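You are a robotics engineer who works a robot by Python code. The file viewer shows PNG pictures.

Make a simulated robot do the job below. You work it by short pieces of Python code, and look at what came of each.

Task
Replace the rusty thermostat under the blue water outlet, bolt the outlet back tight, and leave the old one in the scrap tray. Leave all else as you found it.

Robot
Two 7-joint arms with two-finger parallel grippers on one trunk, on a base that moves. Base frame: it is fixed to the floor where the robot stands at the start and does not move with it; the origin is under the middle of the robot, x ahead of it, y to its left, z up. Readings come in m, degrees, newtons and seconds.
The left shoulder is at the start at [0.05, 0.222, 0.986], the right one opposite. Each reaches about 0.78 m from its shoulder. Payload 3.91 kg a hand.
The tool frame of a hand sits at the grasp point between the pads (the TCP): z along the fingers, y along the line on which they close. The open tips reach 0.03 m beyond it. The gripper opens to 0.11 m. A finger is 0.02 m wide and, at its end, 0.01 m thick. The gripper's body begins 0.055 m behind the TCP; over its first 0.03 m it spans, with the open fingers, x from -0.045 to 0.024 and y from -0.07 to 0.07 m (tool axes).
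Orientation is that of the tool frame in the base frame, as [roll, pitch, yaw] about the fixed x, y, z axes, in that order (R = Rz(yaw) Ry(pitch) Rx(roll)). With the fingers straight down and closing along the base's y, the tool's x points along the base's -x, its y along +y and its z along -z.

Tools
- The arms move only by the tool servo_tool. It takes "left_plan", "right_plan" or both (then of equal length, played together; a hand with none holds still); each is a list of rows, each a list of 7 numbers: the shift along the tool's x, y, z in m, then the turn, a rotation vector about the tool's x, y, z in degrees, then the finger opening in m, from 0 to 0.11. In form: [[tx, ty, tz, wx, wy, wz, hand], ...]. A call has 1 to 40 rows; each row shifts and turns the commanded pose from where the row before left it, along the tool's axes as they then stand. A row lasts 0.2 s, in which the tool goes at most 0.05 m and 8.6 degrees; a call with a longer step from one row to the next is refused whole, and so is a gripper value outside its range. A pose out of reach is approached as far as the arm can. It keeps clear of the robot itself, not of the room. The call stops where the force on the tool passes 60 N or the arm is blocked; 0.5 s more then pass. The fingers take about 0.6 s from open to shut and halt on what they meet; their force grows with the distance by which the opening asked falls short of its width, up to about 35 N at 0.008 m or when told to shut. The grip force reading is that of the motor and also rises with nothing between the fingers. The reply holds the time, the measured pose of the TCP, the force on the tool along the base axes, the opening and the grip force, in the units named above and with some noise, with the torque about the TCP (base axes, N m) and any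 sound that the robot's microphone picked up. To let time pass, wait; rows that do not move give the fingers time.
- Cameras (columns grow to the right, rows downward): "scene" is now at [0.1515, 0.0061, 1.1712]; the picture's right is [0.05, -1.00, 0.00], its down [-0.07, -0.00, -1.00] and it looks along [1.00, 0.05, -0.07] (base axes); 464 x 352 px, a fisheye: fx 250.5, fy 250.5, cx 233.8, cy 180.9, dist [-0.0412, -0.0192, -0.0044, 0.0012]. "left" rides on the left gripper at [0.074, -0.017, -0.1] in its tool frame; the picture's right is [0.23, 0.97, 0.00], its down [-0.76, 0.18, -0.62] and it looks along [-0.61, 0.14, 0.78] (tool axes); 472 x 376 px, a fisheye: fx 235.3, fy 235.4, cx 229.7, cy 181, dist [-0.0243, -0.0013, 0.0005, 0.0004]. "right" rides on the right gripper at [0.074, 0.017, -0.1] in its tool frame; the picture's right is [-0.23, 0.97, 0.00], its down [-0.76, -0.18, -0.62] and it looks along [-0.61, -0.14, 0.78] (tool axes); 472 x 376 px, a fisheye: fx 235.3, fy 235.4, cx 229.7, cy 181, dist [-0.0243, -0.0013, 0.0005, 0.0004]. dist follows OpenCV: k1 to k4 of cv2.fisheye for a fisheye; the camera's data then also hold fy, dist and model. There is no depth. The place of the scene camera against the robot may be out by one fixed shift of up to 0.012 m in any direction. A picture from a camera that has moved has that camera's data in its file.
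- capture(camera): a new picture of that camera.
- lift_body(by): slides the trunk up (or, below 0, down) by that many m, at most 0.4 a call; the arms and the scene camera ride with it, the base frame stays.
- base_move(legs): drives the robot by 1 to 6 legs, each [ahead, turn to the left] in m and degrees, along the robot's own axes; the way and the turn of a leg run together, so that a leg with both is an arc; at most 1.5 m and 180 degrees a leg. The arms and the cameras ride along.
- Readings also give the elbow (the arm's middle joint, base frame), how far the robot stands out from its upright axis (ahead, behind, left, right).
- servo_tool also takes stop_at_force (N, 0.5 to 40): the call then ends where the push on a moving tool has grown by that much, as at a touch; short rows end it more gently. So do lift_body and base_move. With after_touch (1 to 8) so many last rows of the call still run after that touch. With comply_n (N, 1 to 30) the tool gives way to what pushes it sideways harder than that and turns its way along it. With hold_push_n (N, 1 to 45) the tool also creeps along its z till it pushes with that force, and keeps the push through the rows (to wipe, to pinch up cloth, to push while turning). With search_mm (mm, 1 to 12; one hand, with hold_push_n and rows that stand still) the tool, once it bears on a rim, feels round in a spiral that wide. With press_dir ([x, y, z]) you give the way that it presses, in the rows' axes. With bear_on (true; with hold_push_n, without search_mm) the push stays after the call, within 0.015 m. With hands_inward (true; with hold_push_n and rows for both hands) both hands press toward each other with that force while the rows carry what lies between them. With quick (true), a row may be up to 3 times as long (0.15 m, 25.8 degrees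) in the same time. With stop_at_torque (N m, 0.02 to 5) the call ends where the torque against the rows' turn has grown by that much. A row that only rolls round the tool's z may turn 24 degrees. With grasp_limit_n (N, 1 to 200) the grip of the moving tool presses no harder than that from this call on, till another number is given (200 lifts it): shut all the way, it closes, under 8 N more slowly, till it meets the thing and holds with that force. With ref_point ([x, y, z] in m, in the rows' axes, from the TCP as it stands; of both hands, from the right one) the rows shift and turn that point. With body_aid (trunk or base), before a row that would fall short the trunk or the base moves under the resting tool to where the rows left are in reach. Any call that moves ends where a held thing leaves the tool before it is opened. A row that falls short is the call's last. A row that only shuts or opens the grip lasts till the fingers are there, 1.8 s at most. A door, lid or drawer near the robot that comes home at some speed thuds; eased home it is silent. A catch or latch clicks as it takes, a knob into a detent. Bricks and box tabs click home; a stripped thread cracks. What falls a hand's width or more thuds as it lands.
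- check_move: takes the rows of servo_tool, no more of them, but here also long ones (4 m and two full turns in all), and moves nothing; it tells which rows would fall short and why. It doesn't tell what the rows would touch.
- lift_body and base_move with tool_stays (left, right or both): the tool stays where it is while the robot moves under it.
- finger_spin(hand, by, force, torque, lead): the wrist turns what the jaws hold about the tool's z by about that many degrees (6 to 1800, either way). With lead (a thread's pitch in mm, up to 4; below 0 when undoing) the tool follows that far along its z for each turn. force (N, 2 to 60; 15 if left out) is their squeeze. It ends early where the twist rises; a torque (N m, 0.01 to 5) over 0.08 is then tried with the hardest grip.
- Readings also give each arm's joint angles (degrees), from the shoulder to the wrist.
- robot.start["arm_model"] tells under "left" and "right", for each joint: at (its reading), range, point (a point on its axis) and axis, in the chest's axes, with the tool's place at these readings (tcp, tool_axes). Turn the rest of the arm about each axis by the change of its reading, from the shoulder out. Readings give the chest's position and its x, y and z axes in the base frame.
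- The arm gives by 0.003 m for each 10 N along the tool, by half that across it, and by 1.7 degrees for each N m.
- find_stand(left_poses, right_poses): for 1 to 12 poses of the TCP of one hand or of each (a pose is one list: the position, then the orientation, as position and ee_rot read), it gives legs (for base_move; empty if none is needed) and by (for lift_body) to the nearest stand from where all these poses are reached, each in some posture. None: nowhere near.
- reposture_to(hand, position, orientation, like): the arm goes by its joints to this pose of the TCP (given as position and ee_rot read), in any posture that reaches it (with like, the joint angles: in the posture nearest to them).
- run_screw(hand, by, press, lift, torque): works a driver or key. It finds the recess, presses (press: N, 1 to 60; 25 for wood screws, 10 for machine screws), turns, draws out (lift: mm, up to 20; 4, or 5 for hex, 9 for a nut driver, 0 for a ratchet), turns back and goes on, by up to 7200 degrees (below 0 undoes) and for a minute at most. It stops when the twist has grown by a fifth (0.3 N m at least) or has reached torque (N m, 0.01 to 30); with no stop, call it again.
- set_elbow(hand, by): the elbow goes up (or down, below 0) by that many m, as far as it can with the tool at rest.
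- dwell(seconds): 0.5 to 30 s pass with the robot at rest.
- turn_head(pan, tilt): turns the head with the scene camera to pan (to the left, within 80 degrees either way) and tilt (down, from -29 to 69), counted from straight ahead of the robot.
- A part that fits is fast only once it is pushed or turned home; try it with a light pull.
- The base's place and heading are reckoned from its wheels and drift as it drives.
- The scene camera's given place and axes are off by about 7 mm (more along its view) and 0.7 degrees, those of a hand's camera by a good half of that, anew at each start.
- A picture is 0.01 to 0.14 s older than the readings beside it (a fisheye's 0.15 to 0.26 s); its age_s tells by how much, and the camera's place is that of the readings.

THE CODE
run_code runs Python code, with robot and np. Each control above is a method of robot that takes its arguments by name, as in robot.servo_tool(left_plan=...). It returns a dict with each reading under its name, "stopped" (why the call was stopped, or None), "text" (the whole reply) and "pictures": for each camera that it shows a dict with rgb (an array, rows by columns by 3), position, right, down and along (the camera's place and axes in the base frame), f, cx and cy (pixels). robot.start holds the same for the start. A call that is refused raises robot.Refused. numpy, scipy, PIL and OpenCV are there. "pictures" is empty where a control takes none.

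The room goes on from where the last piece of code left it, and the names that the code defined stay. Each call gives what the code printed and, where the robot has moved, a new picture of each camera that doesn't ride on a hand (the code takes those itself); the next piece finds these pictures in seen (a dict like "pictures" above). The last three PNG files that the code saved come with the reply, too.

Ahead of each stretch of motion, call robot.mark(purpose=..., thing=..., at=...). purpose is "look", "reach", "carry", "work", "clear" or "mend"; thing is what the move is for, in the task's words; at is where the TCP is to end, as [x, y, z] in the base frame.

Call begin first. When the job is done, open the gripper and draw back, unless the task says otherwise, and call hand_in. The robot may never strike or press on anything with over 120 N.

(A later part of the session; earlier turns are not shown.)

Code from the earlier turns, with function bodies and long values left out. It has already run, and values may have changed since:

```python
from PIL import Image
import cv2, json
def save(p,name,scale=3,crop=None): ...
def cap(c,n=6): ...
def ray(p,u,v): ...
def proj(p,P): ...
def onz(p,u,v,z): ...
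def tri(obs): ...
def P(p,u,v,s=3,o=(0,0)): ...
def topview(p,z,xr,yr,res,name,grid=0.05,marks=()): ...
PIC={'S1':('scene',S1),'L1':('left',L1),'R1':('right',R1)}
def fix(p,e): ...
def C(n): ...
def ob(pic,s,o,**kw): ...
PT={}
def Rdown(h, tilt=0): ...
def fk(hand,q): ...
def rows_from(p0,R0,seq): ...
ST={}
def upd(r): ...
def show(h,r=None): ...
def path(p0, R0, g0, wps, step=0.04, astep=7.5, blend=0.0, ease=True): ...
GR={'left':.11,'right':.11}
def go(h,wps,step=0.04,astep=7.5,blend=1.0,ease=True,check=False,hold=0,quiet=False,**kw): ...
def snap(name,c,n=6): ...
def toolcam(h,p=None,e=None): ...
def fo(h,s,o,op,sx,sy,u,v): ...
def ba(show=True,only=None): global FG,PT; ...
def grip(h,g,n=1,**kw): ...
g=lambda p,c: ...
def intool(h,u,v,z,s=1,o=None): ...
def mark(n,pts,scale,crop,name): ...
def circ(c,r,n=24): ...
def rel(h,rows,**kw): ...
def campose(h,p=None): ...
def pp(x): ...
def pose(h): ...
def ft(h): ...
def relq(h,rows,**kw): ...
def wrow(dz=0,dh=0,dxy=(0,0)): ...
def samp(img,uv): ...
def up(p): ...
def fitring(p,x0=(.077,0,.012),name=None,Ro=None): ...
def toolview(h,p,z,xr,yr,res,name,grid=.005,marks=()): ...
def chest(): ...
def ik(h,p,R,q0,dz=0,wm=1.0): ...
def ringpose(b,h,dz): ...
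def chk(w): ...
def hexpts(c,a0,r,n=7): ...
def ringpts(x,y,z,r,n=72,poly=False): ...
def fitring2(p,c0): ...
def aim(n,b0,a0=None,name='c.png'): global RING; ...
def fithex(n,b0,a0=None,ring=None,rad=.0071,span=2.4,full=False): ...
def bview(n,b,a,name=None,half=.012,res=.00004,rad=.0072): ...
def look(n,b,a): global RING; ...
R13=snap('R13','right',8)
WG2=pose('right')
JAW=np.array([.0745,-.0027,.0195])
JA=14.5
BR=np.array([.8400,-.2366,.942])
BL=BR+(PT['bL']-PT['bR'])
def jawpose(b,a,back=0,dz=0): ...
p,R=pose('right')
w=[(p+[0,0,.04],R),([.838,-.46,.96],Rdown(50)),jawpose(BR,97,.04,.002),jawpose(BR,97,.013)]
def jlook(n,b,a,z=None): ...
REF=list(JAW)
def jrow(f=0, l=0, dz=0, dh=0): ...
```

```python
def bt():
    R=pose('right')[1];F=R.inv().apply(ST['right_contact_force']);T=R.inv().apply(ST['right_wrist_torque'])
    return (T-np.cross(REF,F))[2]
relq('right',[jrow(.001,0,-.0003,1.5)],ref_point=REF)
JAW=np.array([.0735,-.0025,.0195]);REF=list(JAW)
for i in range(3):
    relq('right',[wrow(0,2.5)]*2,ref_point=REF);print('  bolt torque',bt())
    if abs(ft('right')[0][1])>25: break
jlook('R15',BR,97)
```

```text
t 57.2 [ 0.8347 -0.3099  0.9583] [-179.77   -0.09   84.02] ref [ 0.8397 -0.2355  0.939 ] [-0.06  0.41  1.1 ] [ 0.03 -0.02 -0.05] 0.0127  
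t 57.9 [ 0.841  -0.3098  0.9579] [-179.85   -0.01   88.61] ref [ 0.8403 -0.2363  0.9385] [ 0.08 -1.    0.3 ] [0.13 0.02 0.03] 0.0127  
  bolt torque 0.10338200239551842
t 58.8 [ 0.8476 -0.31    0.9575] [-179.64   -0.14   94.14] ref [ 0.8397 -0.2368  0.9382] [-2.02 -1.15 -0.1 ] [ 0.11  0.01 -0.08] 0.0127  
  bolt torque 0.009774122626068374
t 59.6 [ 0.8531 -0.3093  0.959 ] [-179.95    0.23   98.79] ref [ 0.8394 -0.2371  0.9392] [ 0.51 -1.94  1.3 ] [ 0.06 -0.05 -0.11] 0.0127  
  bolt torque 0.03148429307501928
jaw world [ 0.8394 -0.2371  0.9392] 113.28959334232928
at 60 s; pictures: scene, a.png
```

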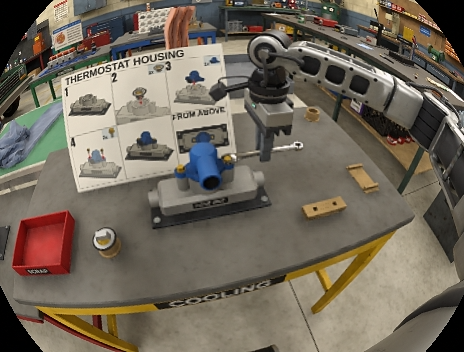

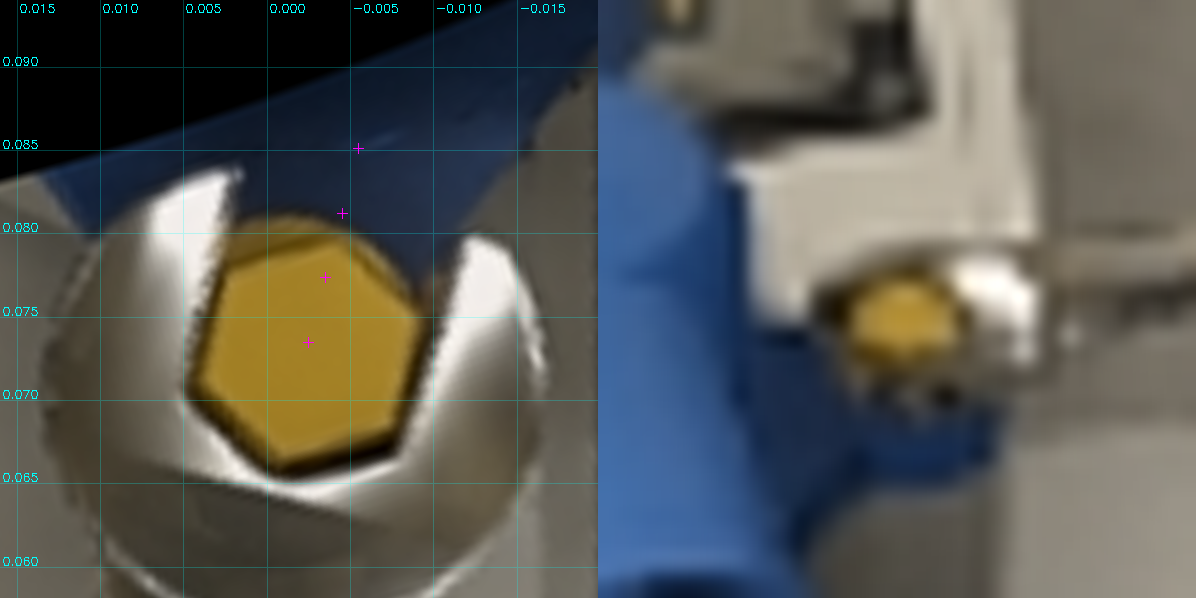

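```python
relq('right',[wrow(0,4),wrow(0,6.5),wrow(0,6.5),wrow(0,4),wrow(0,2),[0]*6,[0]*6],ref_point=REF);print('  bolt torque',bt())
jlook('R15',BR,97);print(ST['right_joint angles'])
```

```text
t 61.1 [ 0.8817 -0.2981  0.9569] [-179.87   -0.21  122.  ] ref [ 0.8405 -0.2371  0.9376] [ 0.68 -1.44  0.32] [-0.    0.06 -0.09] 0.0127  
  bolt torque 0.13000945983769213
jaw world [ 0.8405 -0.2371  0.9376] 136.5009228599576
[85.3, 32.7, -80.1, 81.4, -94.9, 96.7, -66.4]
at 61 s; pictures: scene, a.png
```

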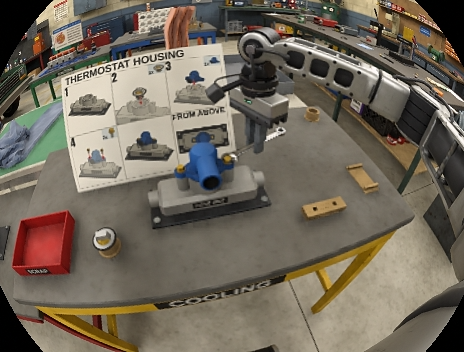

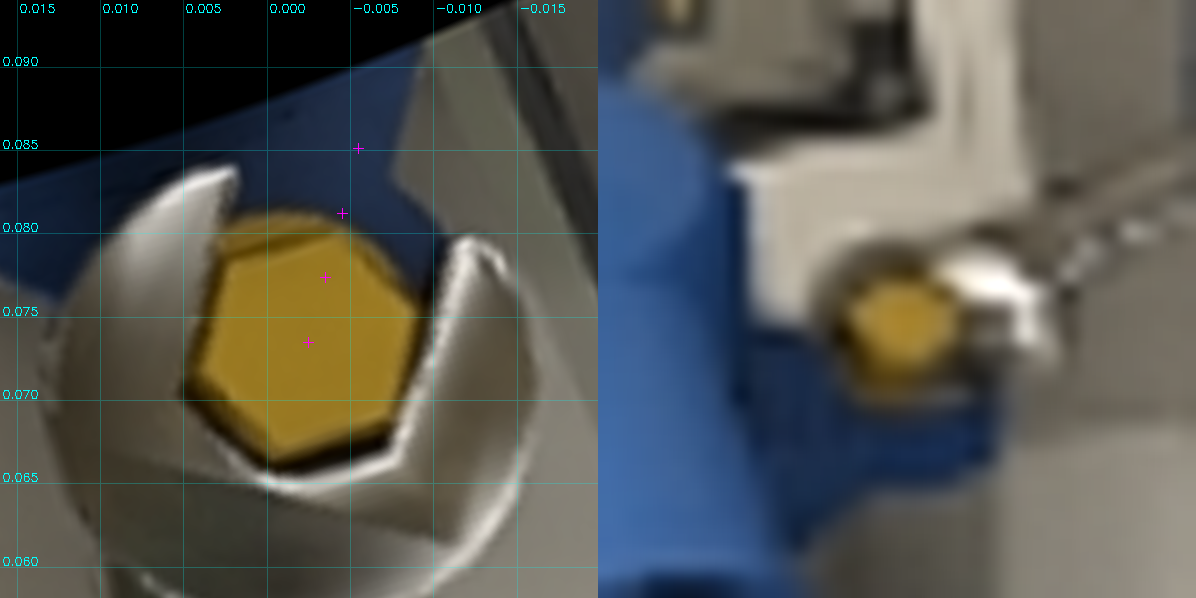

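```python
def plan(h,wps,step=0.04,astep=8,blend=1.0):
    p0,R0=pose(h);wps=[(w[0],w[1],w[2] if len(w)>2 else GR[h]) for w in wps]
    return rows_from(p0,R0,path(p0,R0,GR[h],wps,step,astep,blend))
def both(L,Rr,hold=0,check=False,**kw):
    n=max(len(L),len(Rr))+hold
    L=L+[[0,0,0,0,0,0,L[-1][6]]]*(n-len(L));Rr=Rr+[[0,0,0,0,0,0,Rr[-1][6]]]*(n-len(Rr))
    if check: t=robot.check_move(left_plan=L,right_plan=Rr)['text'];print(n,t);return 'every' in t
    r=upd(robot.servo_tool(left_plan=L,right_plan=Rr,**kw));GR['left']=L[-1][6];GR['right']=Rr[-1][6];show('left');show('right');return r
p,R=pose('right');d=np.array([np.cos(np.radians(136.5)),np.sin(np.radians(136.5)),0])
w=[(p-.022*d+[0,0,.002],R),([.885,-.325,1.0],Rdown(112)),([.82,-.29,1.035],Rdown(70)),([.78,-.2,1.035],Rdown(10)),([.785,-.10,1.03],Rdown(-50)),jawpose(BL,-72,.028,.02),jawpose(BL,-75,.015,.001)]
Rr=plan('right',w,blend=.6)
LW=np.array([.69,.16,1.08])
L=plan('left',[(LW+[.01,-.01,.08],Rdown(-130),.08),(LW,Rdown(-82),.04)])
robot.mark(purpose='carry',thing='the wrench, to the left bolt of the outlet',at=list(jawpose(BL,-75)[0]))
print(np.round(Rr[:3],4))
if both(L,Rr,check=True):
    both(L,Rr,hold=2);jlook('R16',BL,-75)
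```

```text
[[-0.0112  0.0029 -0.0011  0.      0.      0.      0.    ]
 [-0.0113 -0.0044 -0.018  -0.063  -0.0815  4.1312  0.    ]
 [ 0.001  -0.0114 -0.0243 -0.0914 -0.1143  7.7715  0.    ]]
30 every row is in reach
t 67.6 p [0.6904, 0.1599, 1.08] rot [180.0, 0.1, -81.8] F [0.5, -0.8, -0.8] T [-0.01, -0.01, 0.0] open 0.041 gf 0.1 
  q [141.8, 62.8, -127.3, 109.3, -66.5, 93.1, -49.8] chest z 1.1365 stopped None
  >> left_mean force: [-0.16, 0.46, -0.14]
  >> right_mean force: [0.41, -0.24, -1.29]
  >> left joints allow a turn about the tool's z of: [120.0, -220.0]
  >> right joints allow a turn about the tool's z of: [10.0, -330.0]
t 67.6 p [0.8226, -0.0572, 0.9605] rot [-179.7, 0.1, -89.7] F [0.7, -0.5, -0.4] T [-0.01, -0.01, 0.02] open 0.0127 gf 35.1 
  q [93.0, -5.6, -91.8, 59.0, -86.7, 89.5, 161.7] chest z 1.1365 stopped None
  >> left_mean force: [-0.16, 0.46, -0.14]
  >> right_mean force: [0.41, -0.24, -1.29]
  >> left joints allow a turn about the tool's z of: [120.0, -220.0]
  >> right joints allow a turn about the tool's z of: [10.0, -330.0]
jaw world [ 0.824  -0.1315  0.9417] -75.11290146465456
at 68 s; pictures: scene, a.png
```

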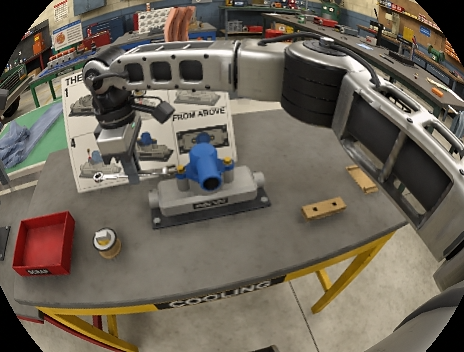

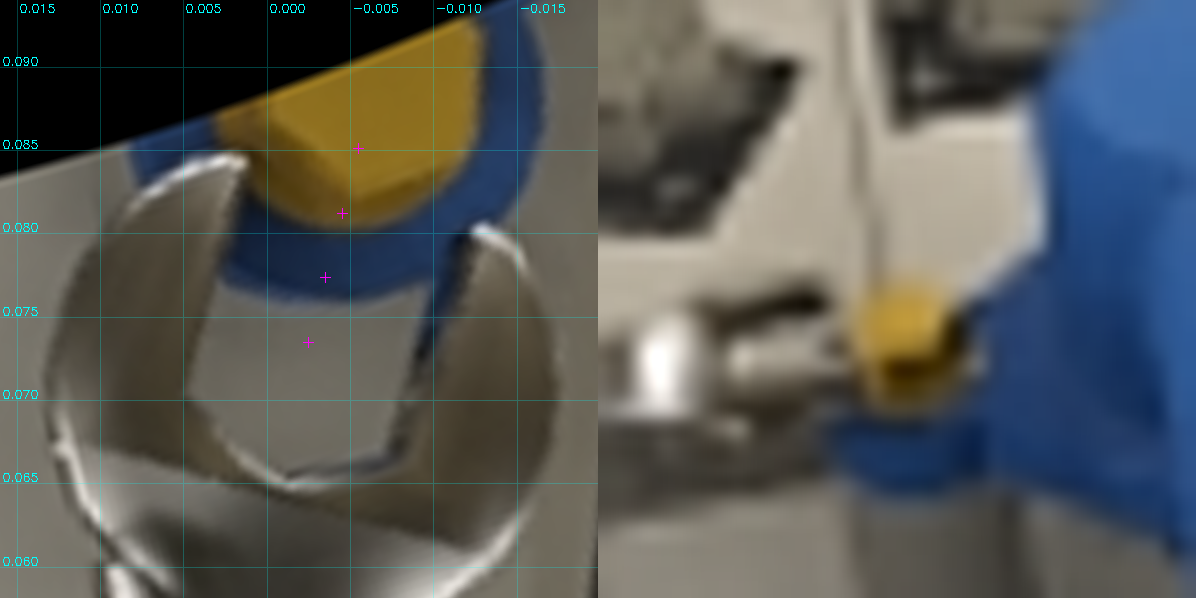

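```python
p,R=pose('right')
def jpx(n,u,v,zb):
    p,R=campose('right',PIC[n][1]);x=np.array([.094-v*.00006,.016-u*.00006,0]);x[2]=(zb-(p+R.apply(x))[2])/R.apply([0,0,1])[2];return p+R.apply(x)
BLm=jpx('R16',377,78,BL[2]);print(BLm)
go('right',[jawpose(BLm,-82.3,.0135),jawpose(BLm,-82.3,0)],step=.004,astep=3,blend=.3,hold=2,stop_at_force=8)
jlook('R17',BL,-82)
```

```text
[ 0.8283 -0.1473  0.9419]
t 70.0 p [0.8349, -0.0748, 0.9582] rot [179.8, -0.3, -97.1] F [-2.7, 0.3, -0.7] T [-0.02, 0.05, -0.16] open 0.0127 gf 35.1 
  q [92.7, -3.7, -92.1, 58.0, -86.4, 89.8, 166.3] chest z 1.1365 stopped None
  >> left_mean force: [-0.3, 0.28, 0.23]
  >> right_mean force: [-1.52, 0.09, -1.04]
  >> right joints allow a turn about the tool's z of: [0.0, -330.0]
jaw world [ 0.8278 -0.1459  0.9381] -82.48937317485321
at 70 s; pictures: scene, a.png
```

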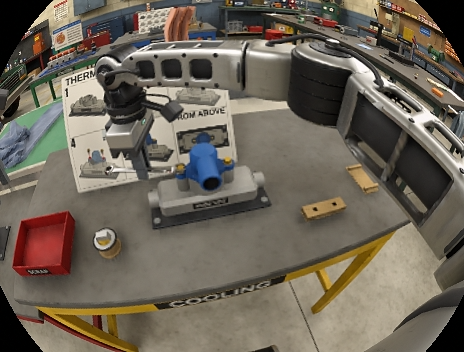

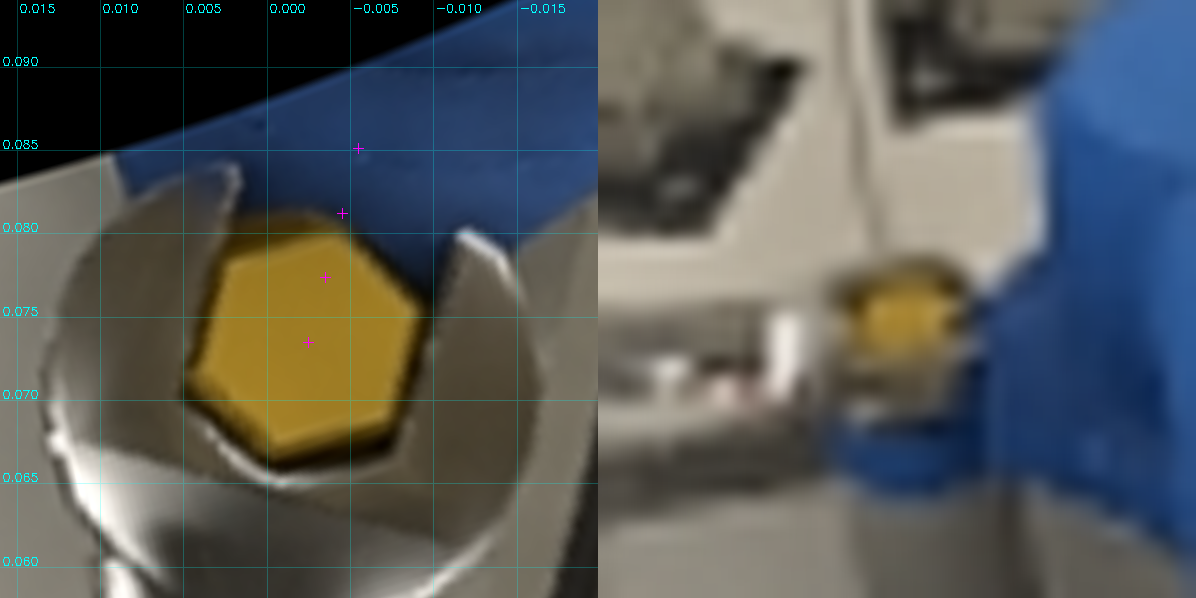

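```python
robot.mark(purpose='work',thing='the left bolt of the outlet',at=list(jawpose(BL,-47)[0]))
r=relq('right',[wrow(0,a) for a in (1,1.5,2,2.5,3,5,7,7,4,2)]+[[0]*6]*2,ref_point=REF,stop_at_force=6);print('  bolt torque',bt());show('right')
jlook('R17',BL,-82)
```

```text
t 73.0 [ 0.7912 -0.0837  0.957 ] [-179.9    -0.49  -62.15] ref [ 0.8278 -0.1476  0.9381] [-0.3   0.91  0.04] [-0.02  0.02  0.14] 0.0127  
  bolt torque 0.07680396819840939
t 73.0 p [0.7924, -0.0828, 0.958] rot [-179.9, -0.4, -62.1] F [-1.5, 0.9, -1.0] T [-0.03, 0.01, -0.14] open 0.0127 gf 35.1 
  q [92.9, 1.6, -91.7, 74.1, -87.1, 89.5, 142.0] chest z 1.1365 stopped None
  >> left_mean force: [-0.25, -0.17, -0.24]
  >> right_mean force: [-0.95, -0.16, -0.04]
  >> right joints allow a turn about the tool's z of: [30.0, -310.0]
jaw world [ 0.8278 -0.1476  0.9381] -47.653201336548015
at 73 s; pictures: scene, a.png
```

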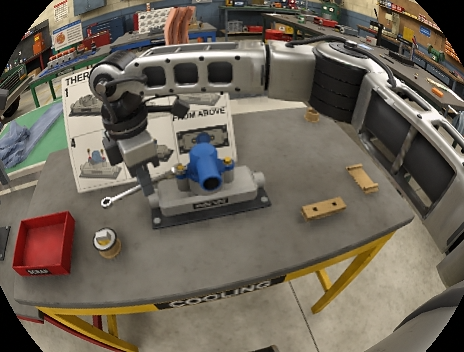

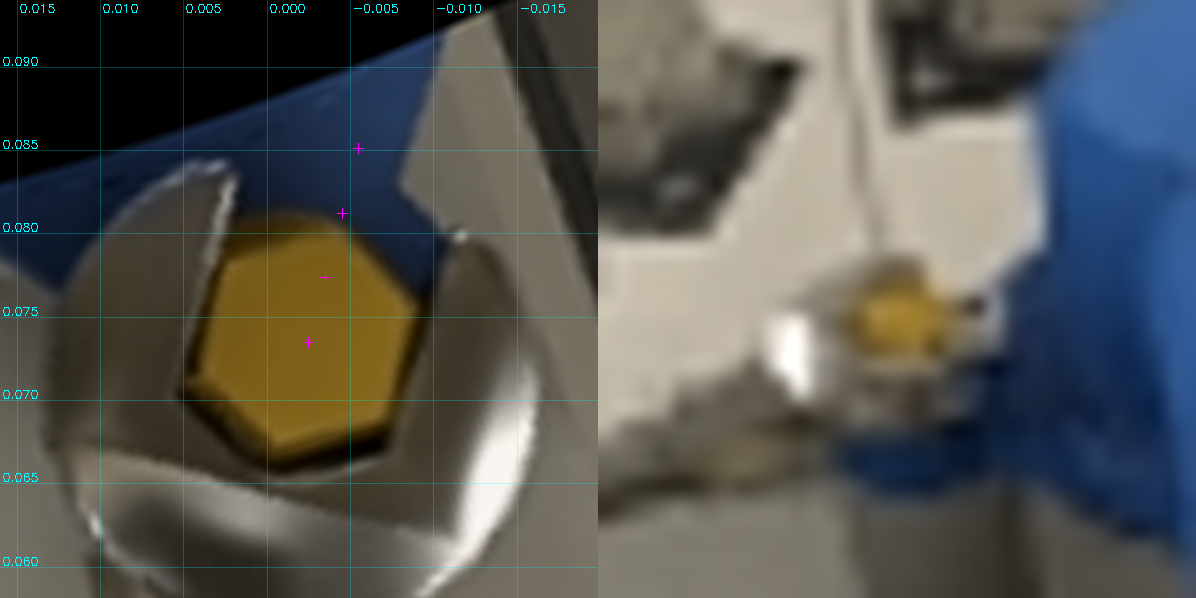

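```python
p,R=pose('right');a=np.radians(-47.6);d=np.array([np.cos(a),np.sin(a),0])
WG=np.array([0.8500,-0.5836,0.8738]);RW=Rdown(8)
robot.mark(purpose='carry',thing='the wrench, back to its rest',at=list(WG))
w=[(p-.022*d+[0,0,.002],R),([.772,-.08,1.03],Rdown(-50)),([.79,-.30,1.035],Rdown(-20)),(WG+[-.005,.02,.08],RW),(WG+[0,0,.03],RW),(WG+[0,0,.002],RW)]
go('right',w,blend=.7,astep=8)
rel('right',[wrow(-.001)]*2+[[0]*6],stop_at_force=5)
T0=PT['top'].copy();T0[:2]=(PT['bL'][:2]+PT['bR'][:2])/2
pts=circ(T0,.021,36)+circ(T0-[0,0,.008],.024,36)+circ(T0-[0,0,.03],.024,36)+circ(T0-[0,0,.04],.034,36)
mark('S1',pts,14,(165,135,245,200),'a.png');mark('R1',pts,14,(325,55,395,120),'b.png')
# finger profile seen in the plane x=+0.01
tc=toolcam('right');ys=np.arange(-.045,.045,.0001);zs=np.arange(-.05,.035,.0001);Z,Y=np.meshgrid(zs,ys,indexing='ij')
uv=proj(tc,np.stack([np.full_like(Z,.01),Y,Z],-1)).astype(np.float32);im=cv2.remap(PIC['R6'][1]['rgb'],uv[...,0],uv[...,1],cv2.INTER_CUBIC)
for k in range(0,850,100): cv2.line(im,(0,k),(900,k),(0,255,255),1);cv2.putText(im,'%.2f'%zs[k],(2,k+12),0,.4,(0,255,255))
for k in range(50,900,100): cv2.line(im,(k,0),(k,850),(0,255,255),1);cv2.putText(im,'%.2f'%ys[k],(k+2,840),0,.4,(0,255,255))
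Image.fromarray(im).save('c.png')
```

```text
t 77.2 p [0.8545, -0.5833, 0.8754] rot [-179.8, 0.2, 8.5] F [-0.3, 0.2, -1.2] T [-0.01, -0.01, -0.01] open 0.0127 gf 34.3 
  q [81.2, 69.8, -91.4, 83.2, -91.6, 80.3, 12.5] chest z 1.1349 stopped None
  >> right joints allow a turn about the tool's z of: [160.0, -180.0]
t 77.9 p [0.8534, -0.5831, 0.8741] rot [-179.8, 0.1, 8.4] F [-0.8, -0.1, 0.4] T [-0.01, -0.08, -0.01] open 0.0127 gf 35.0 
  q [81.0, 69.7, -91.4, 83.1, -91.7, 80.1, 12.7] chest z 1.135 stopped None
  >> right joints allow a turn about the tool's z of: [160.0, -180.0]
at 78 s; pictures: scene, a.png, b.png, c.png
```

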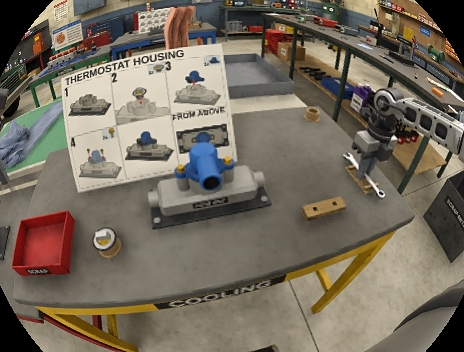

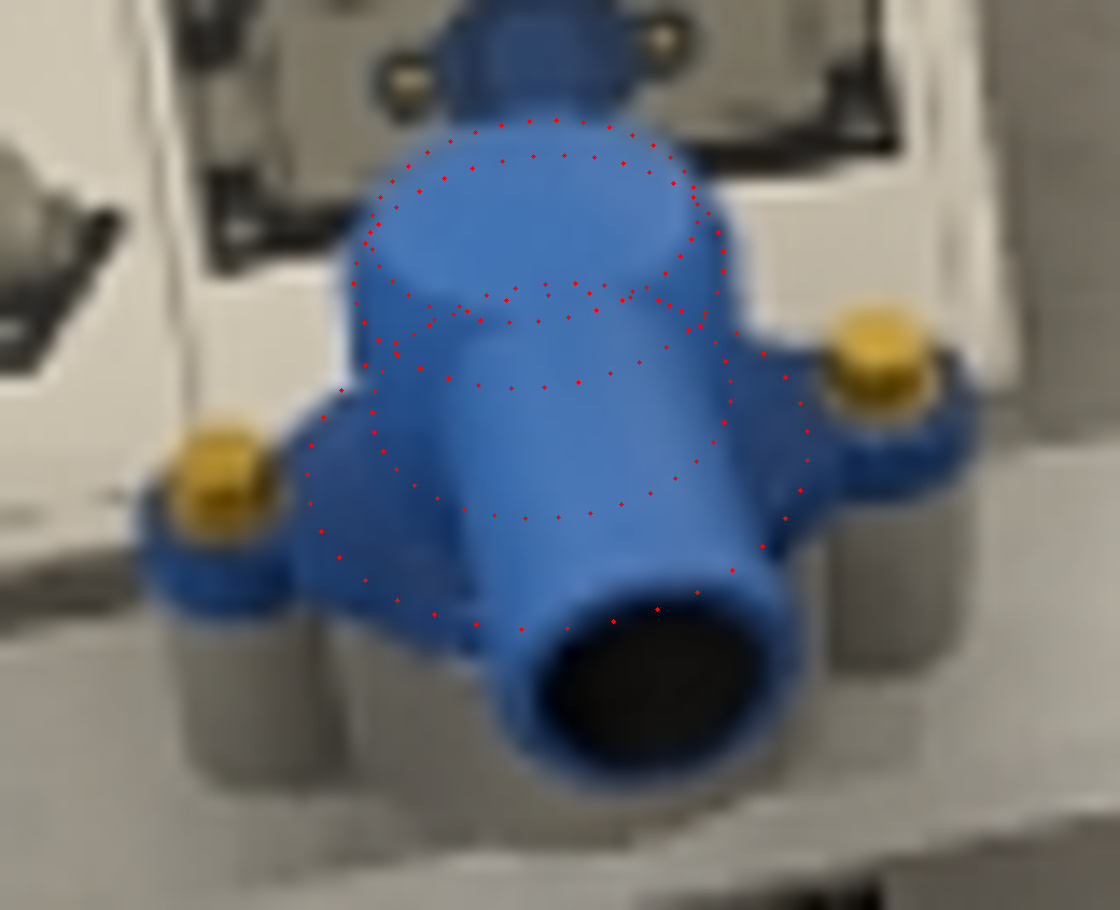

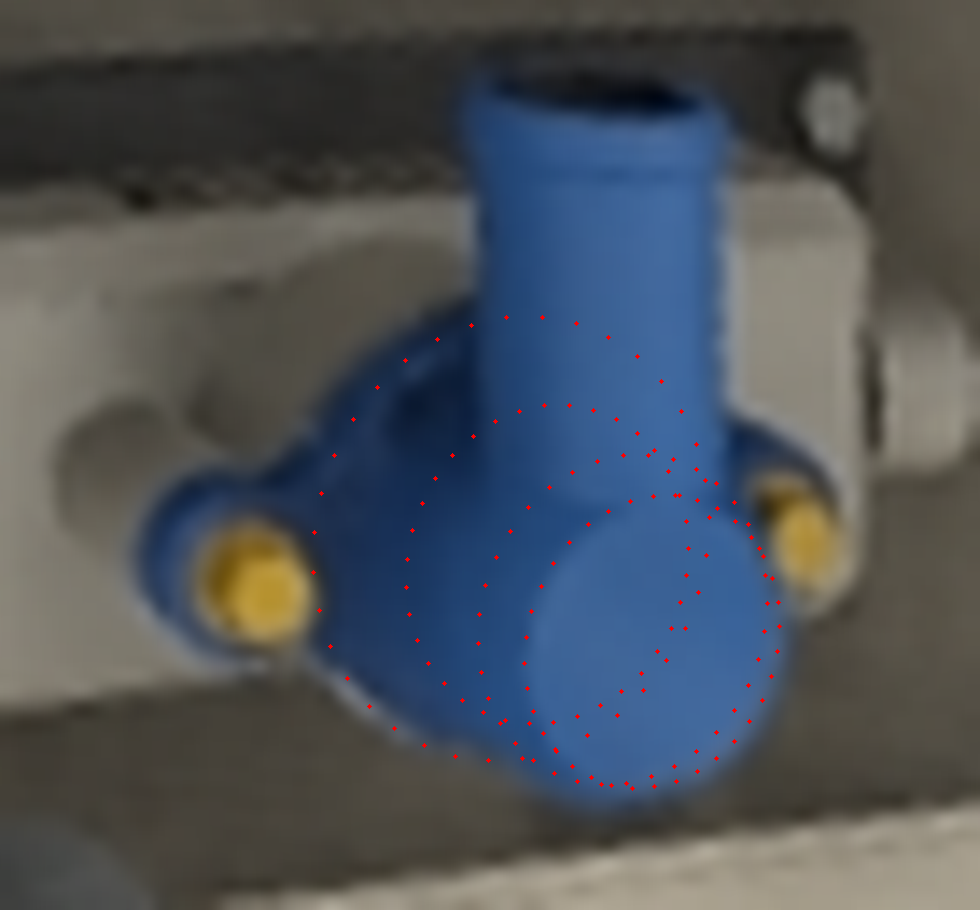

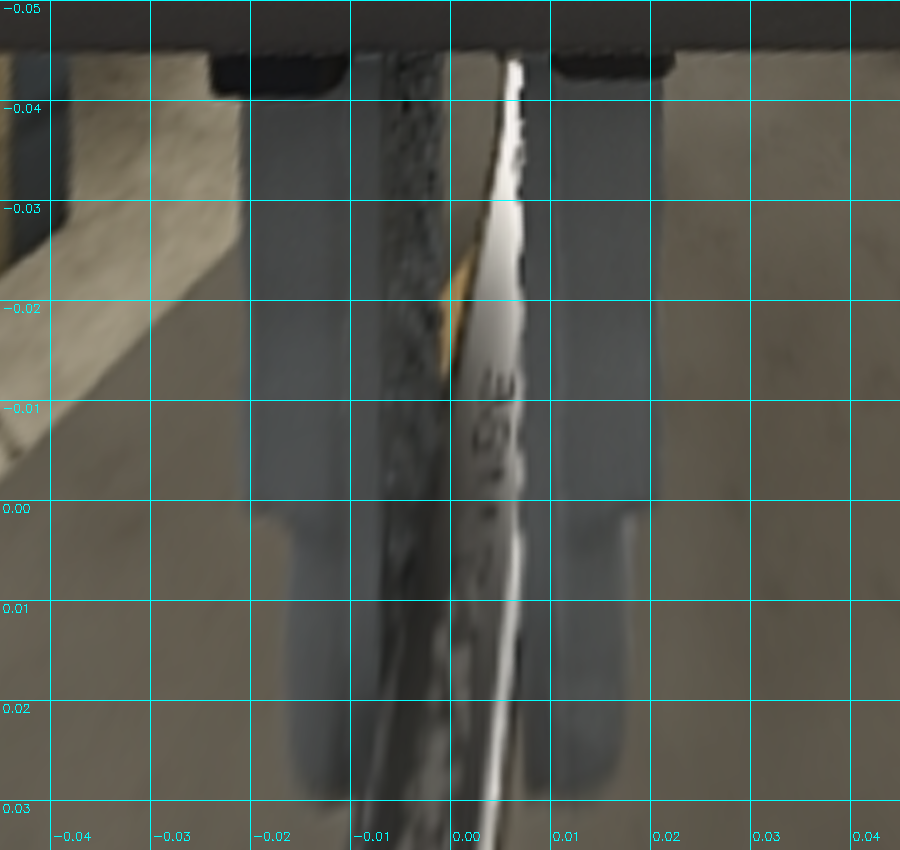

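```python
robot.mark(purpose='clear',thing='the wrench',at=list(WG+[0,0,.04]))
grip('right',0.024)
BR=np.array([.8401,-.2366,.942]);BL=np.array([.8279,-.1472,.942])
robot.mark(purpose='reach',thing='the right bolt of the outlet',at=list(BR+[0,0,.025]))
p,R=pose('right');WG3=p.copy()
go('right',[(p+[0,0,.04],R,.024),([.842,-.33,.995],Rdown(62),.024),(BR+[0,0,.05],Rdown(76.5),.02),(BR+[0,0,.034],Rdown(76.5),.02)],hold=2,astep=8)
def glook(n,b,h='right',half=.025,name='a.png'):
    snap(n,h,6);p,R=campose(h,PIC[n][1]);print('tcp',p,R.as_euler('xyz',degrees=True).round(1))
    zt=R.inv().apply(np.array(b)-p)[2]
    im=toolview(h,PIC[n][1],zt,(-half,half),(-half,half),half/300,None,.01,[(0,0)])[:598,:598]
    S=snap('Sx','scene',4);u,v=proj(C('Sx'),b).astype(int)
    s=np.array(Image.fromarray(S['rgb'][v-25:v+25,u-25:u+25]).resize((598,598),Image.LANCZOS))
    Image.fromarray(np.hstack([im,s])).save(name)
glook('R18',BR)
```

```text
t 78.9 p [0.8533, -0.5828, 0.874] rot [-179.8, 0.1, 8.4] F [0.0, 1.1, 2.1] T [-0.04, -0.03, 0.01] open 0.0234 gf 0.0 
  q [81.0, 69.8, -91.4, 83.2, -91.7, 79.9, 12.7] chest z 1.135 stopped None
  >> left_mean force: [-0.27, 0.06, 0.13]
  >> right_mean force: [-0.1, 0.13, 1.69]
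  >> right joints allow a turn about the tool's z of: [160.0, -180.0]
t 82.0 p [0.8422, -0.2368, 0.9748] rot [-179.8, 0.2, 76.5] F [0.0, -0.7, -0.2] T [-0.01, -0.04, -0.01] open 0.0207 gf 0.0 
  q [90.9, 27.2, -85.8, 87.1, -89.3, 94.9, -9.0] chest z 1.1361 stopped None
  >> left_mean force: [-0.03, -0.02, 0.22]
  >> right_mean force: [0.15, 0.34, 0.04]
  >> right joints allow a turn about the tool's z of: [180.0, -160.0]
tcp [ 0.8412 -0.2373  0.9753] [-179.8    0.    76.6]
at 82 s; pictures: scene, a.png
```

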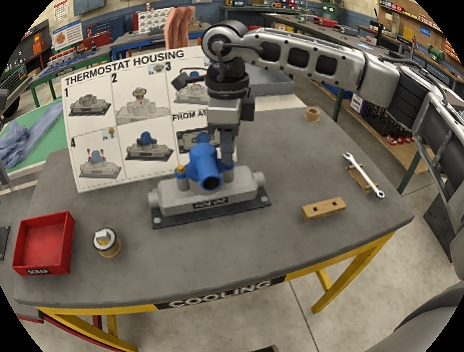

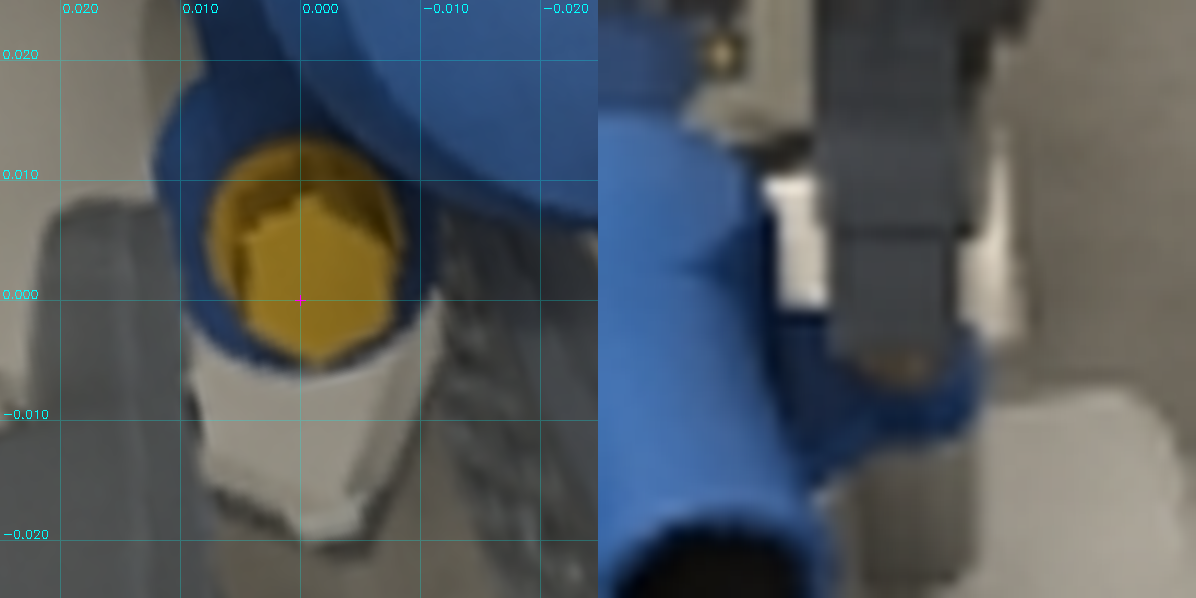

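```python
REF=[0,0,.027]
relq('right',[[.0012,-.0014,.002,0,0,0],[0,0,.0045,0,0,0],[0,0,.0023,0,0,0]])
robot.mark(purpose='work',thing='the right bolt of the outlet',at=list(BR+[0,0,.03]))
GC=.007;GO=.0205
relq('right',[[0]*6+[GC]]);print(ST['right_gripper_force'])
relq('right',[[0,0,-.0001,0,0,-51.5/3,GC]]*3)
relq('right',[[0]*6+[GO]]+[[0,0,0,0,0,20,GO]]*3+[[0]*6+[GO]])
glook('R19',BR)
```

```text
t 82.9 [ 0.8413 -0.2364  0.9668] [-179.84    0.04   76.4 ] ref [ 0.8412 -0.2364  0.9398] [0.46 0.2  0.4 ] [-0.02  0.03  0.02] 0.0207  
t 83.5 [ 0.8411 -0.2363  0.9667] [-179.83    0.04   76.4 ] ref [ 0.841  -0.2362  0.9397] [ 0.16 -0.39 -0.04] [ 0.   -0.03 -0.02] 0.0116  
20.2
t 84.5 [ 0.8399 -0.237   0.9677] [-179.83    0.07  128.24] ref [ 0.8398 -0.2371  0.9407] [-0.1 -0.2 -0.2] [-0.01 -0.01  0.01] 0.0115  
t 86.0 [ 0.8401 -0.2358  0.9671] [-179.78    0.04   68.03] ref [ 0.84   -0.2358  0.9401] [-0.32 -1.05  1.2 ] [-0.02  0.03 -0.03] 0.0209  
tcp [ 0.8401 -0.2358  0.9671] [-179.8    0.    68. ]
at 86 s; pictures: scene, a.png
```

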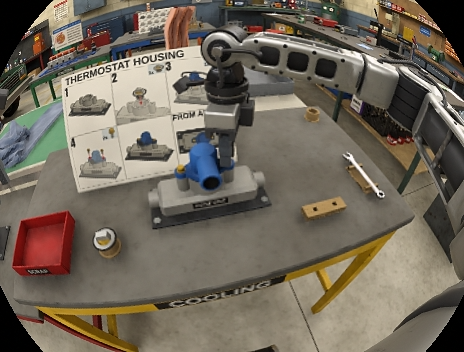

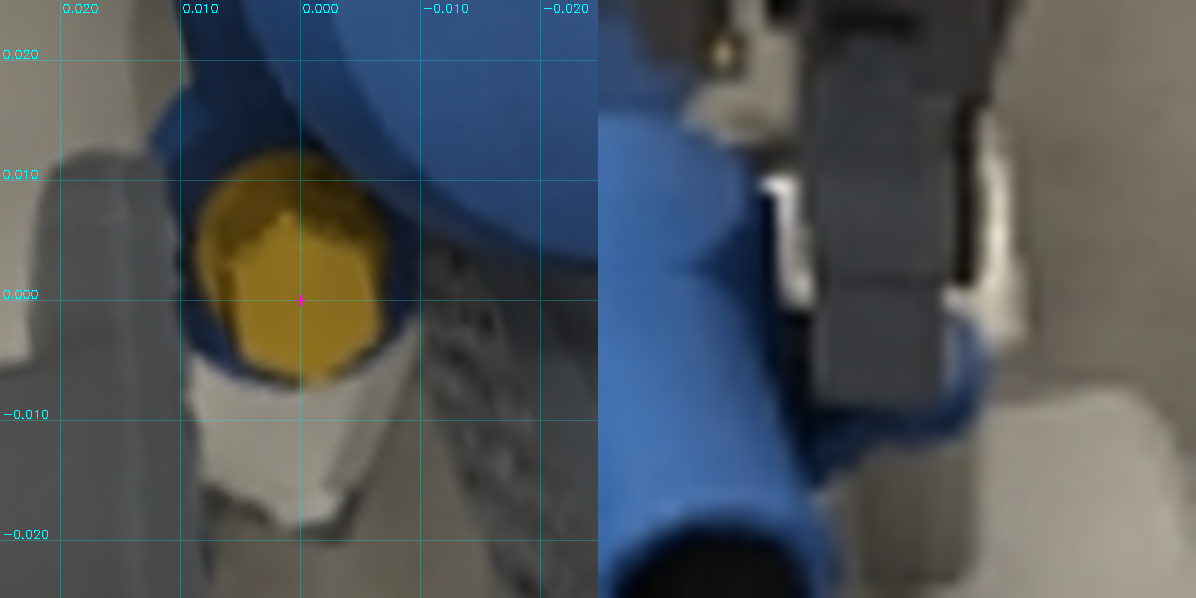

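```python
def stroke_out(first=False,pull=.001,lead=.00125/6,dxy=(0,0)):
    rows=[] if first else [[0]*6+[GO]]+[[dxy[0],dxy[1],pull/3,0,0,16,GO],[0,0,pull/3,0,0,23,GO],[0,0,pull/3,0,0,21,GO]]
    rows+=[[0]*6+[GC]]+[[0,0,-(pull+lead)/3,0,0,-20,GC]]*3
    relq('right',rows)
stroke_out(True)
for i in range(5): stroke_out()
glook('R19',BR+[0,0,.0015])
```

```text
t 88.0 [ 0.8398 -0.2363  0.9684] [-179.53   -0.09  128.19] ref [ 0.8396 -0.2365  0.9414] [ 2.79 -2.22  4.12] [0.   0.03 0.02] 0.0118  
t 91.3 [ 0.8405 -0.2367  0.9684] [-179.63    0.04  127.98] ref [ 0.8404 -0.2368  0.9414] [ 0.66  0.13 -0.2 ] [0.   0.06 0.04] 0.0118  
t 94.1 [ 0.8411 -0.2364  0.9703] [-179.78    0.04  128.08] ref [ 0.841  -0.2365  0.9433] [ 0.8  -1.01  2.2 ] [ 0.01 -0.01 -0.01] 0.0118  
t 97.0 [ 0.8397 -0.2364  0.9698] [-179.77   -0.04  128.21] ref [ 0.8396 -0.2365  0.9428] [-0.58 -0.71  1.2 ] [0.   0.01 0.04] 0.0118  
t 100.2 [ 0.8397 -0.2364  0.9696] [-179.83   -0.11  128.16] ref [ 0.8396 -0.2364  0.9426] [ 0.22 -1.09  0.7 ] [-0.   -0.01  0.01] 0.0118  
t 103.1 [ 0.8397 -0.2365  0.9701] [-179.87   -0.01  128.22] ref [ 0.8396 -0.2365  0.9431] [0.8  0.13 3.4 ] [ 0.02 -0.04  0.03] 0.0119  
tcp [ 0.8397 -0.2365  0.9701] [-179.9   -0.   128.2]
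at 103 s; pictures: scene, a.png
```

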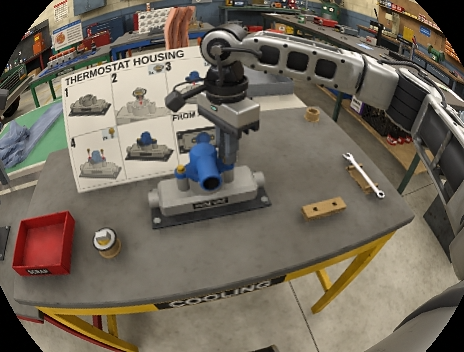

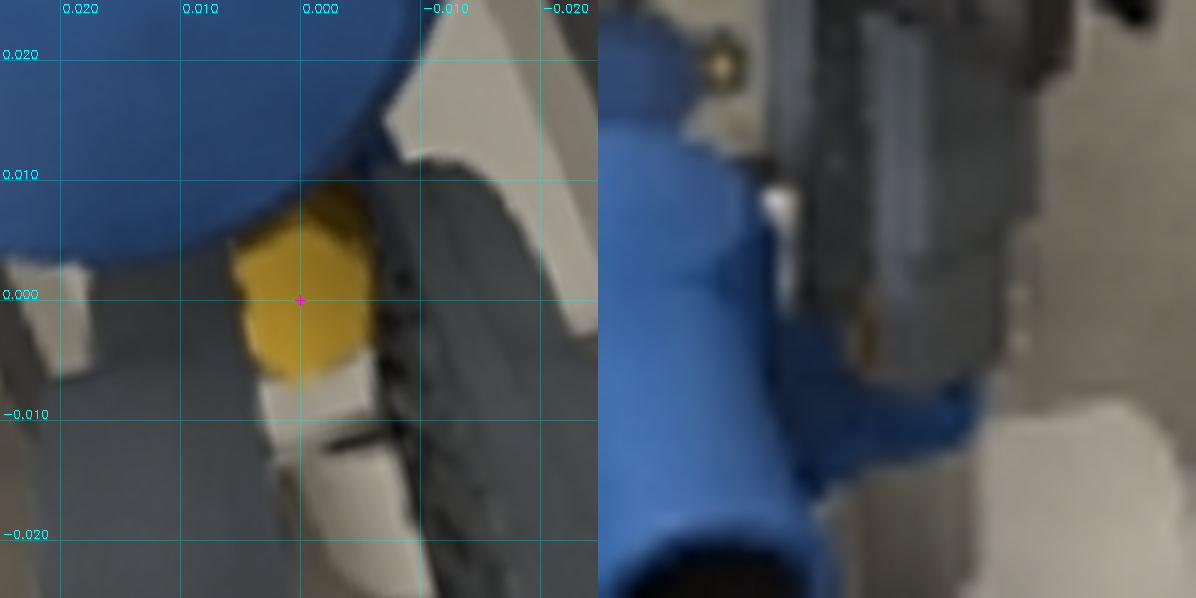

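```python
def back(pull,dxy=(0,0),hold=0,s=1): return [[0]*6+[GO]]+[[dxy[0],dxy[1],pull/3,0,0,16*s,GO],[0,0,pull/3,0,0,23*s,GO],[0,0,pull/3,0,0,21*s,GO]]+[[0]*6+[GO]]*hold
def fwd(pull,lead=.00125/6): return [[0]*6+[GC]]+[[0,0,-(pull+lead)/3,0,0,-20,GC]]*3
NS=7
relq('right',back(.0017)+fwd(.0016));NS+=1
while NS<13 and ft('right')[0][2]>1.0:
    relq('right',back(.0016)+fwd(.0016));NS+=1
print(NS)
if ft('right')[0][2]>1.0: relq('right',back(.0016,hold=1))
glook('R19',BR)
```

```text
t 105.9 [ 0.8397 -0.2364  0.9694] [-179.76   -0.03  128.26] ref [ 0.8396 -0.2365  0.9424] [ 1.98 -2.5   2.21] [ 0.01  0.03 -0.  ] 0.0119  
t 108.8 [ 0.8405 -0.2353  0.9699] [-179.46   -0.03  128.2 ] ref [ 0.8403 -0.2354  0.9429] [ 1.31 -1.48  2.81] [ 0.    0.06 -0.01] 0.0119  
t 111.8 [ 0.8407 -0.2372  0.9701] [-179.69    0.25  128.34] ref [ 0.8406 -0.2374  0.9431] [ 1.4  -2.07  2.31] [0.02 0.04 0.02] 0.0119  
t 114.5 [ 0.841  -0.2362  0.9702] [-179.54    0.13  128.47] ref [ 0.8409 -0.2364  0.9432] [ 1.56 -1.95  0.91] [-0.   -0.   -0.01] 0.0119  
11
tcp [ 0.841  -0.2362  0.9702] [-179.5    0.1  128.5]
at 114 s; pictures: scene, a.png
```

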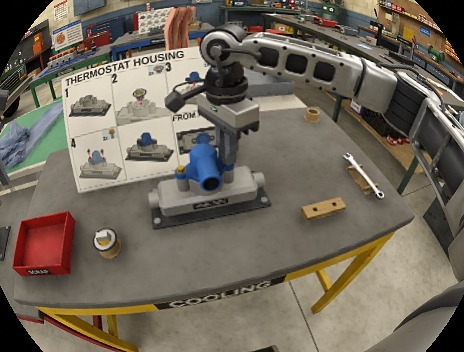

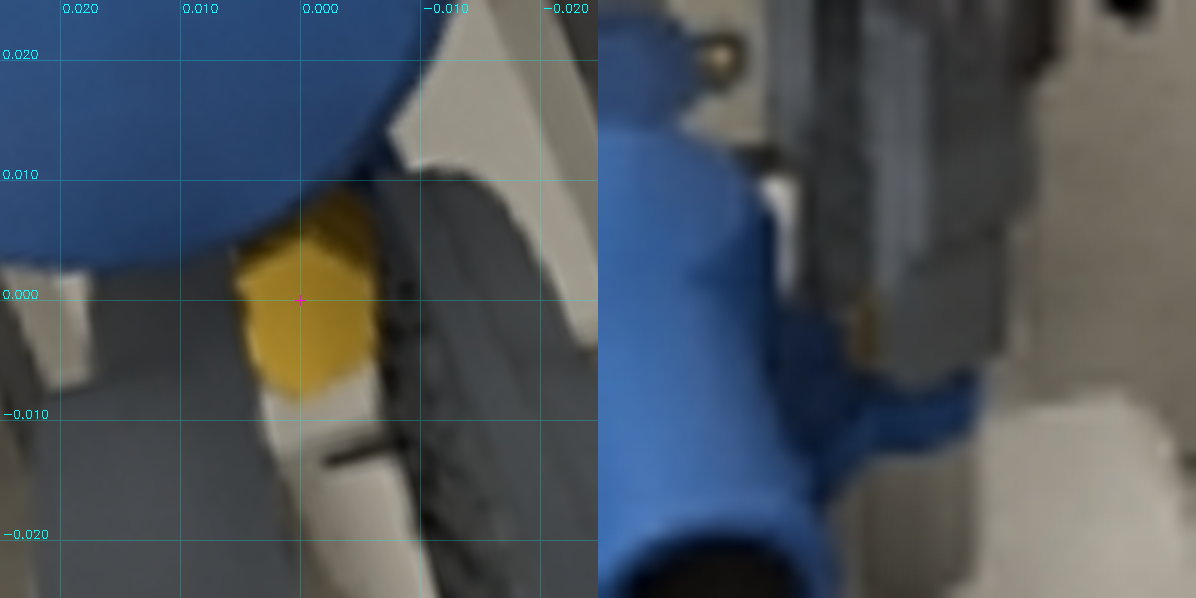

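```python
relq('right',[[0,0,-.002,0,0,0],[0]*6])
glook('R19',BR)
```

```text
t 115.0 [ 0.8411 -0.2361  0.9702] [-179.43    0.08  128.51] ref [ 0.8409 -0.2363  0.9432] [ 1.94 -1.74  4.91] [-0.01  0.03 -0.03] 0.0119  
tcp [ 0.8411 -0.2361  0.9702] [-179.4    0.1  128.5]
at 115 s; pictures: scene, a.png
```

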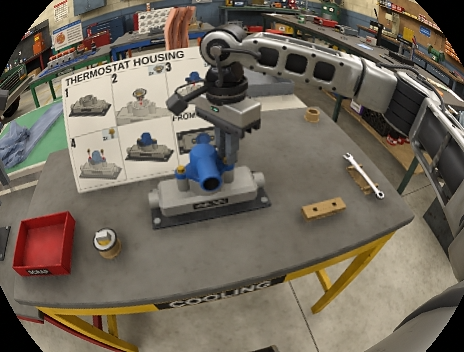

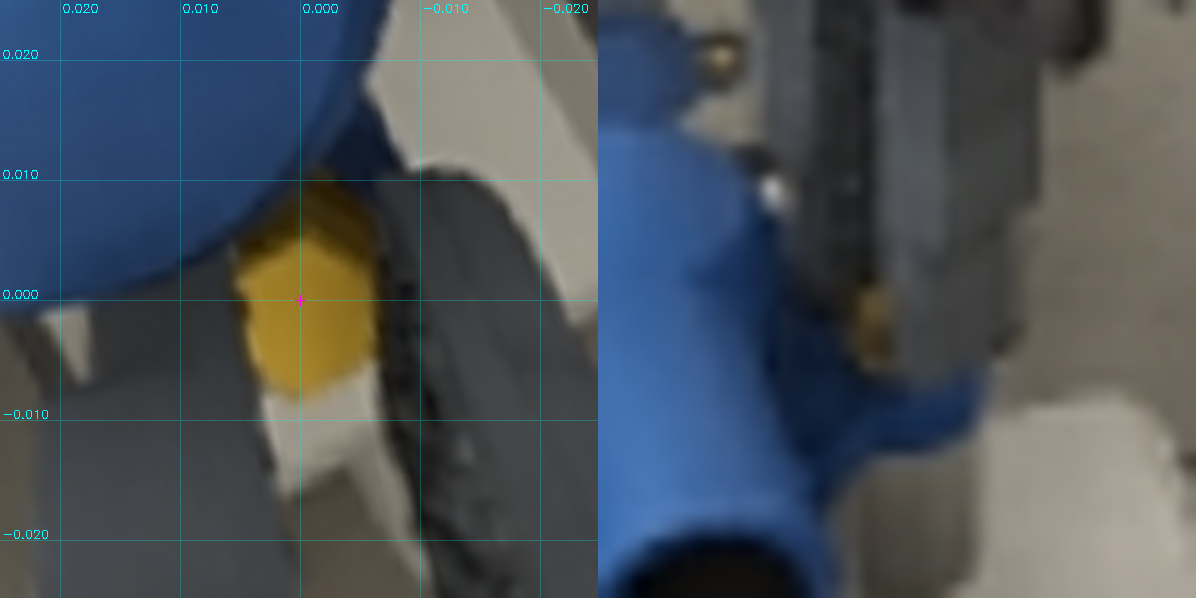

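```python
relq('right',back(.0036,(.0002,-.0002),hold=1));glook('R19',BR)
relq('right',fwd(.0024));NS+=1
while NS<20 and ft('right')[0][2]>1.5:
    relq('right',back(.0024)+fwd(.0024));NS+=1
print(NS)
```

```text
t 117.0 [ 0.8403 -0.2365  0.9693] [-179.9     0.22   68.03] ref [ 0.8402 -0.2366  0.9423] [-0.22 -0.56  0.3 ] [-0.04 -0.01  0.01] 0.021  
tcp [ 0.8403 -0.2365  0.9693] [-179.9    0.2   68. ]
t 118.5 [ 0.8407 -0.2358  0.9705] [179.96  -0.27 128.26] ref [ 0.8406 -0.2357  0.9435] [1.3  0.41 5.51] [0.05 0.02 0.  ] 0.0119  
t 121.8 [ 0.8412 -0.2364  0.9705] [-179.6    -0.27  128.31] ref [ 0.8409 -0.2364  0.9435] [ 1.52 -0.14  5.51] [-0.   -0.01  0.01] 0.0119  
t 125.0 [ 0.8402 -0.2365  0.9712] [-179.56   -0.09  128.08] ref [ 0.84   -0.2366  0.9442] [-0.78  0.7   4.49] [0.02 0.02 0.02] 0.0118  
t 128.3 [ 0.8395 -0.2377  0.9719] [-179.98   -0.07  128.17] ref [ 0.8395 -0.2377  0.9449] [ 0.59 -0.93  5.6 ] [-0.02 -0.    0.01] 0.0118  
t 131.6 [ 0.8398 -0.2379  0.9724] [-179.96   -0.03  128.07] ref [ 0.8398 -0.2379  0.9454] [0.13 0.49 4.8 ] [-0.04  0.01  0.05] 0.0119  
t 134.6 [ 0.8404 -0.2365  0.9726] [-179.54    0.09  128.12] ref [ 0.8403 -0.2367  0.9456] [-0.8  -0.21  6.4 ] [-0.03 -0.01  0.01] 0.0119  
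t 137.9 [ 0.8403 -0.2364  0.9729] [-179.49    0.03  128.17] ref [ 0.8401 -0.2365  0.9459] [0.23 0.73 5.29] [-0.01 -0.02  0.02] 0.0119  
t 141.2 [ 0.84   -0.2359  0.9721] [-179.48   -0.15  128.18] ref [ 0.8397 -0.236   0.9451] [ 0.95 -0.19  7.4 ] [-0.06  0.    0.02] 0.0119  
t 144.5 [ 0.8415 -0.2361  0.9729] [-179.6     0.03  128.26] ref [ 0.8414 -0.2362  0.9459] [0.49 0.56 6.2 ] [0.02 0.04 0.01] 0.0118  
20
at 144 s; pictures: scene, a.png
```

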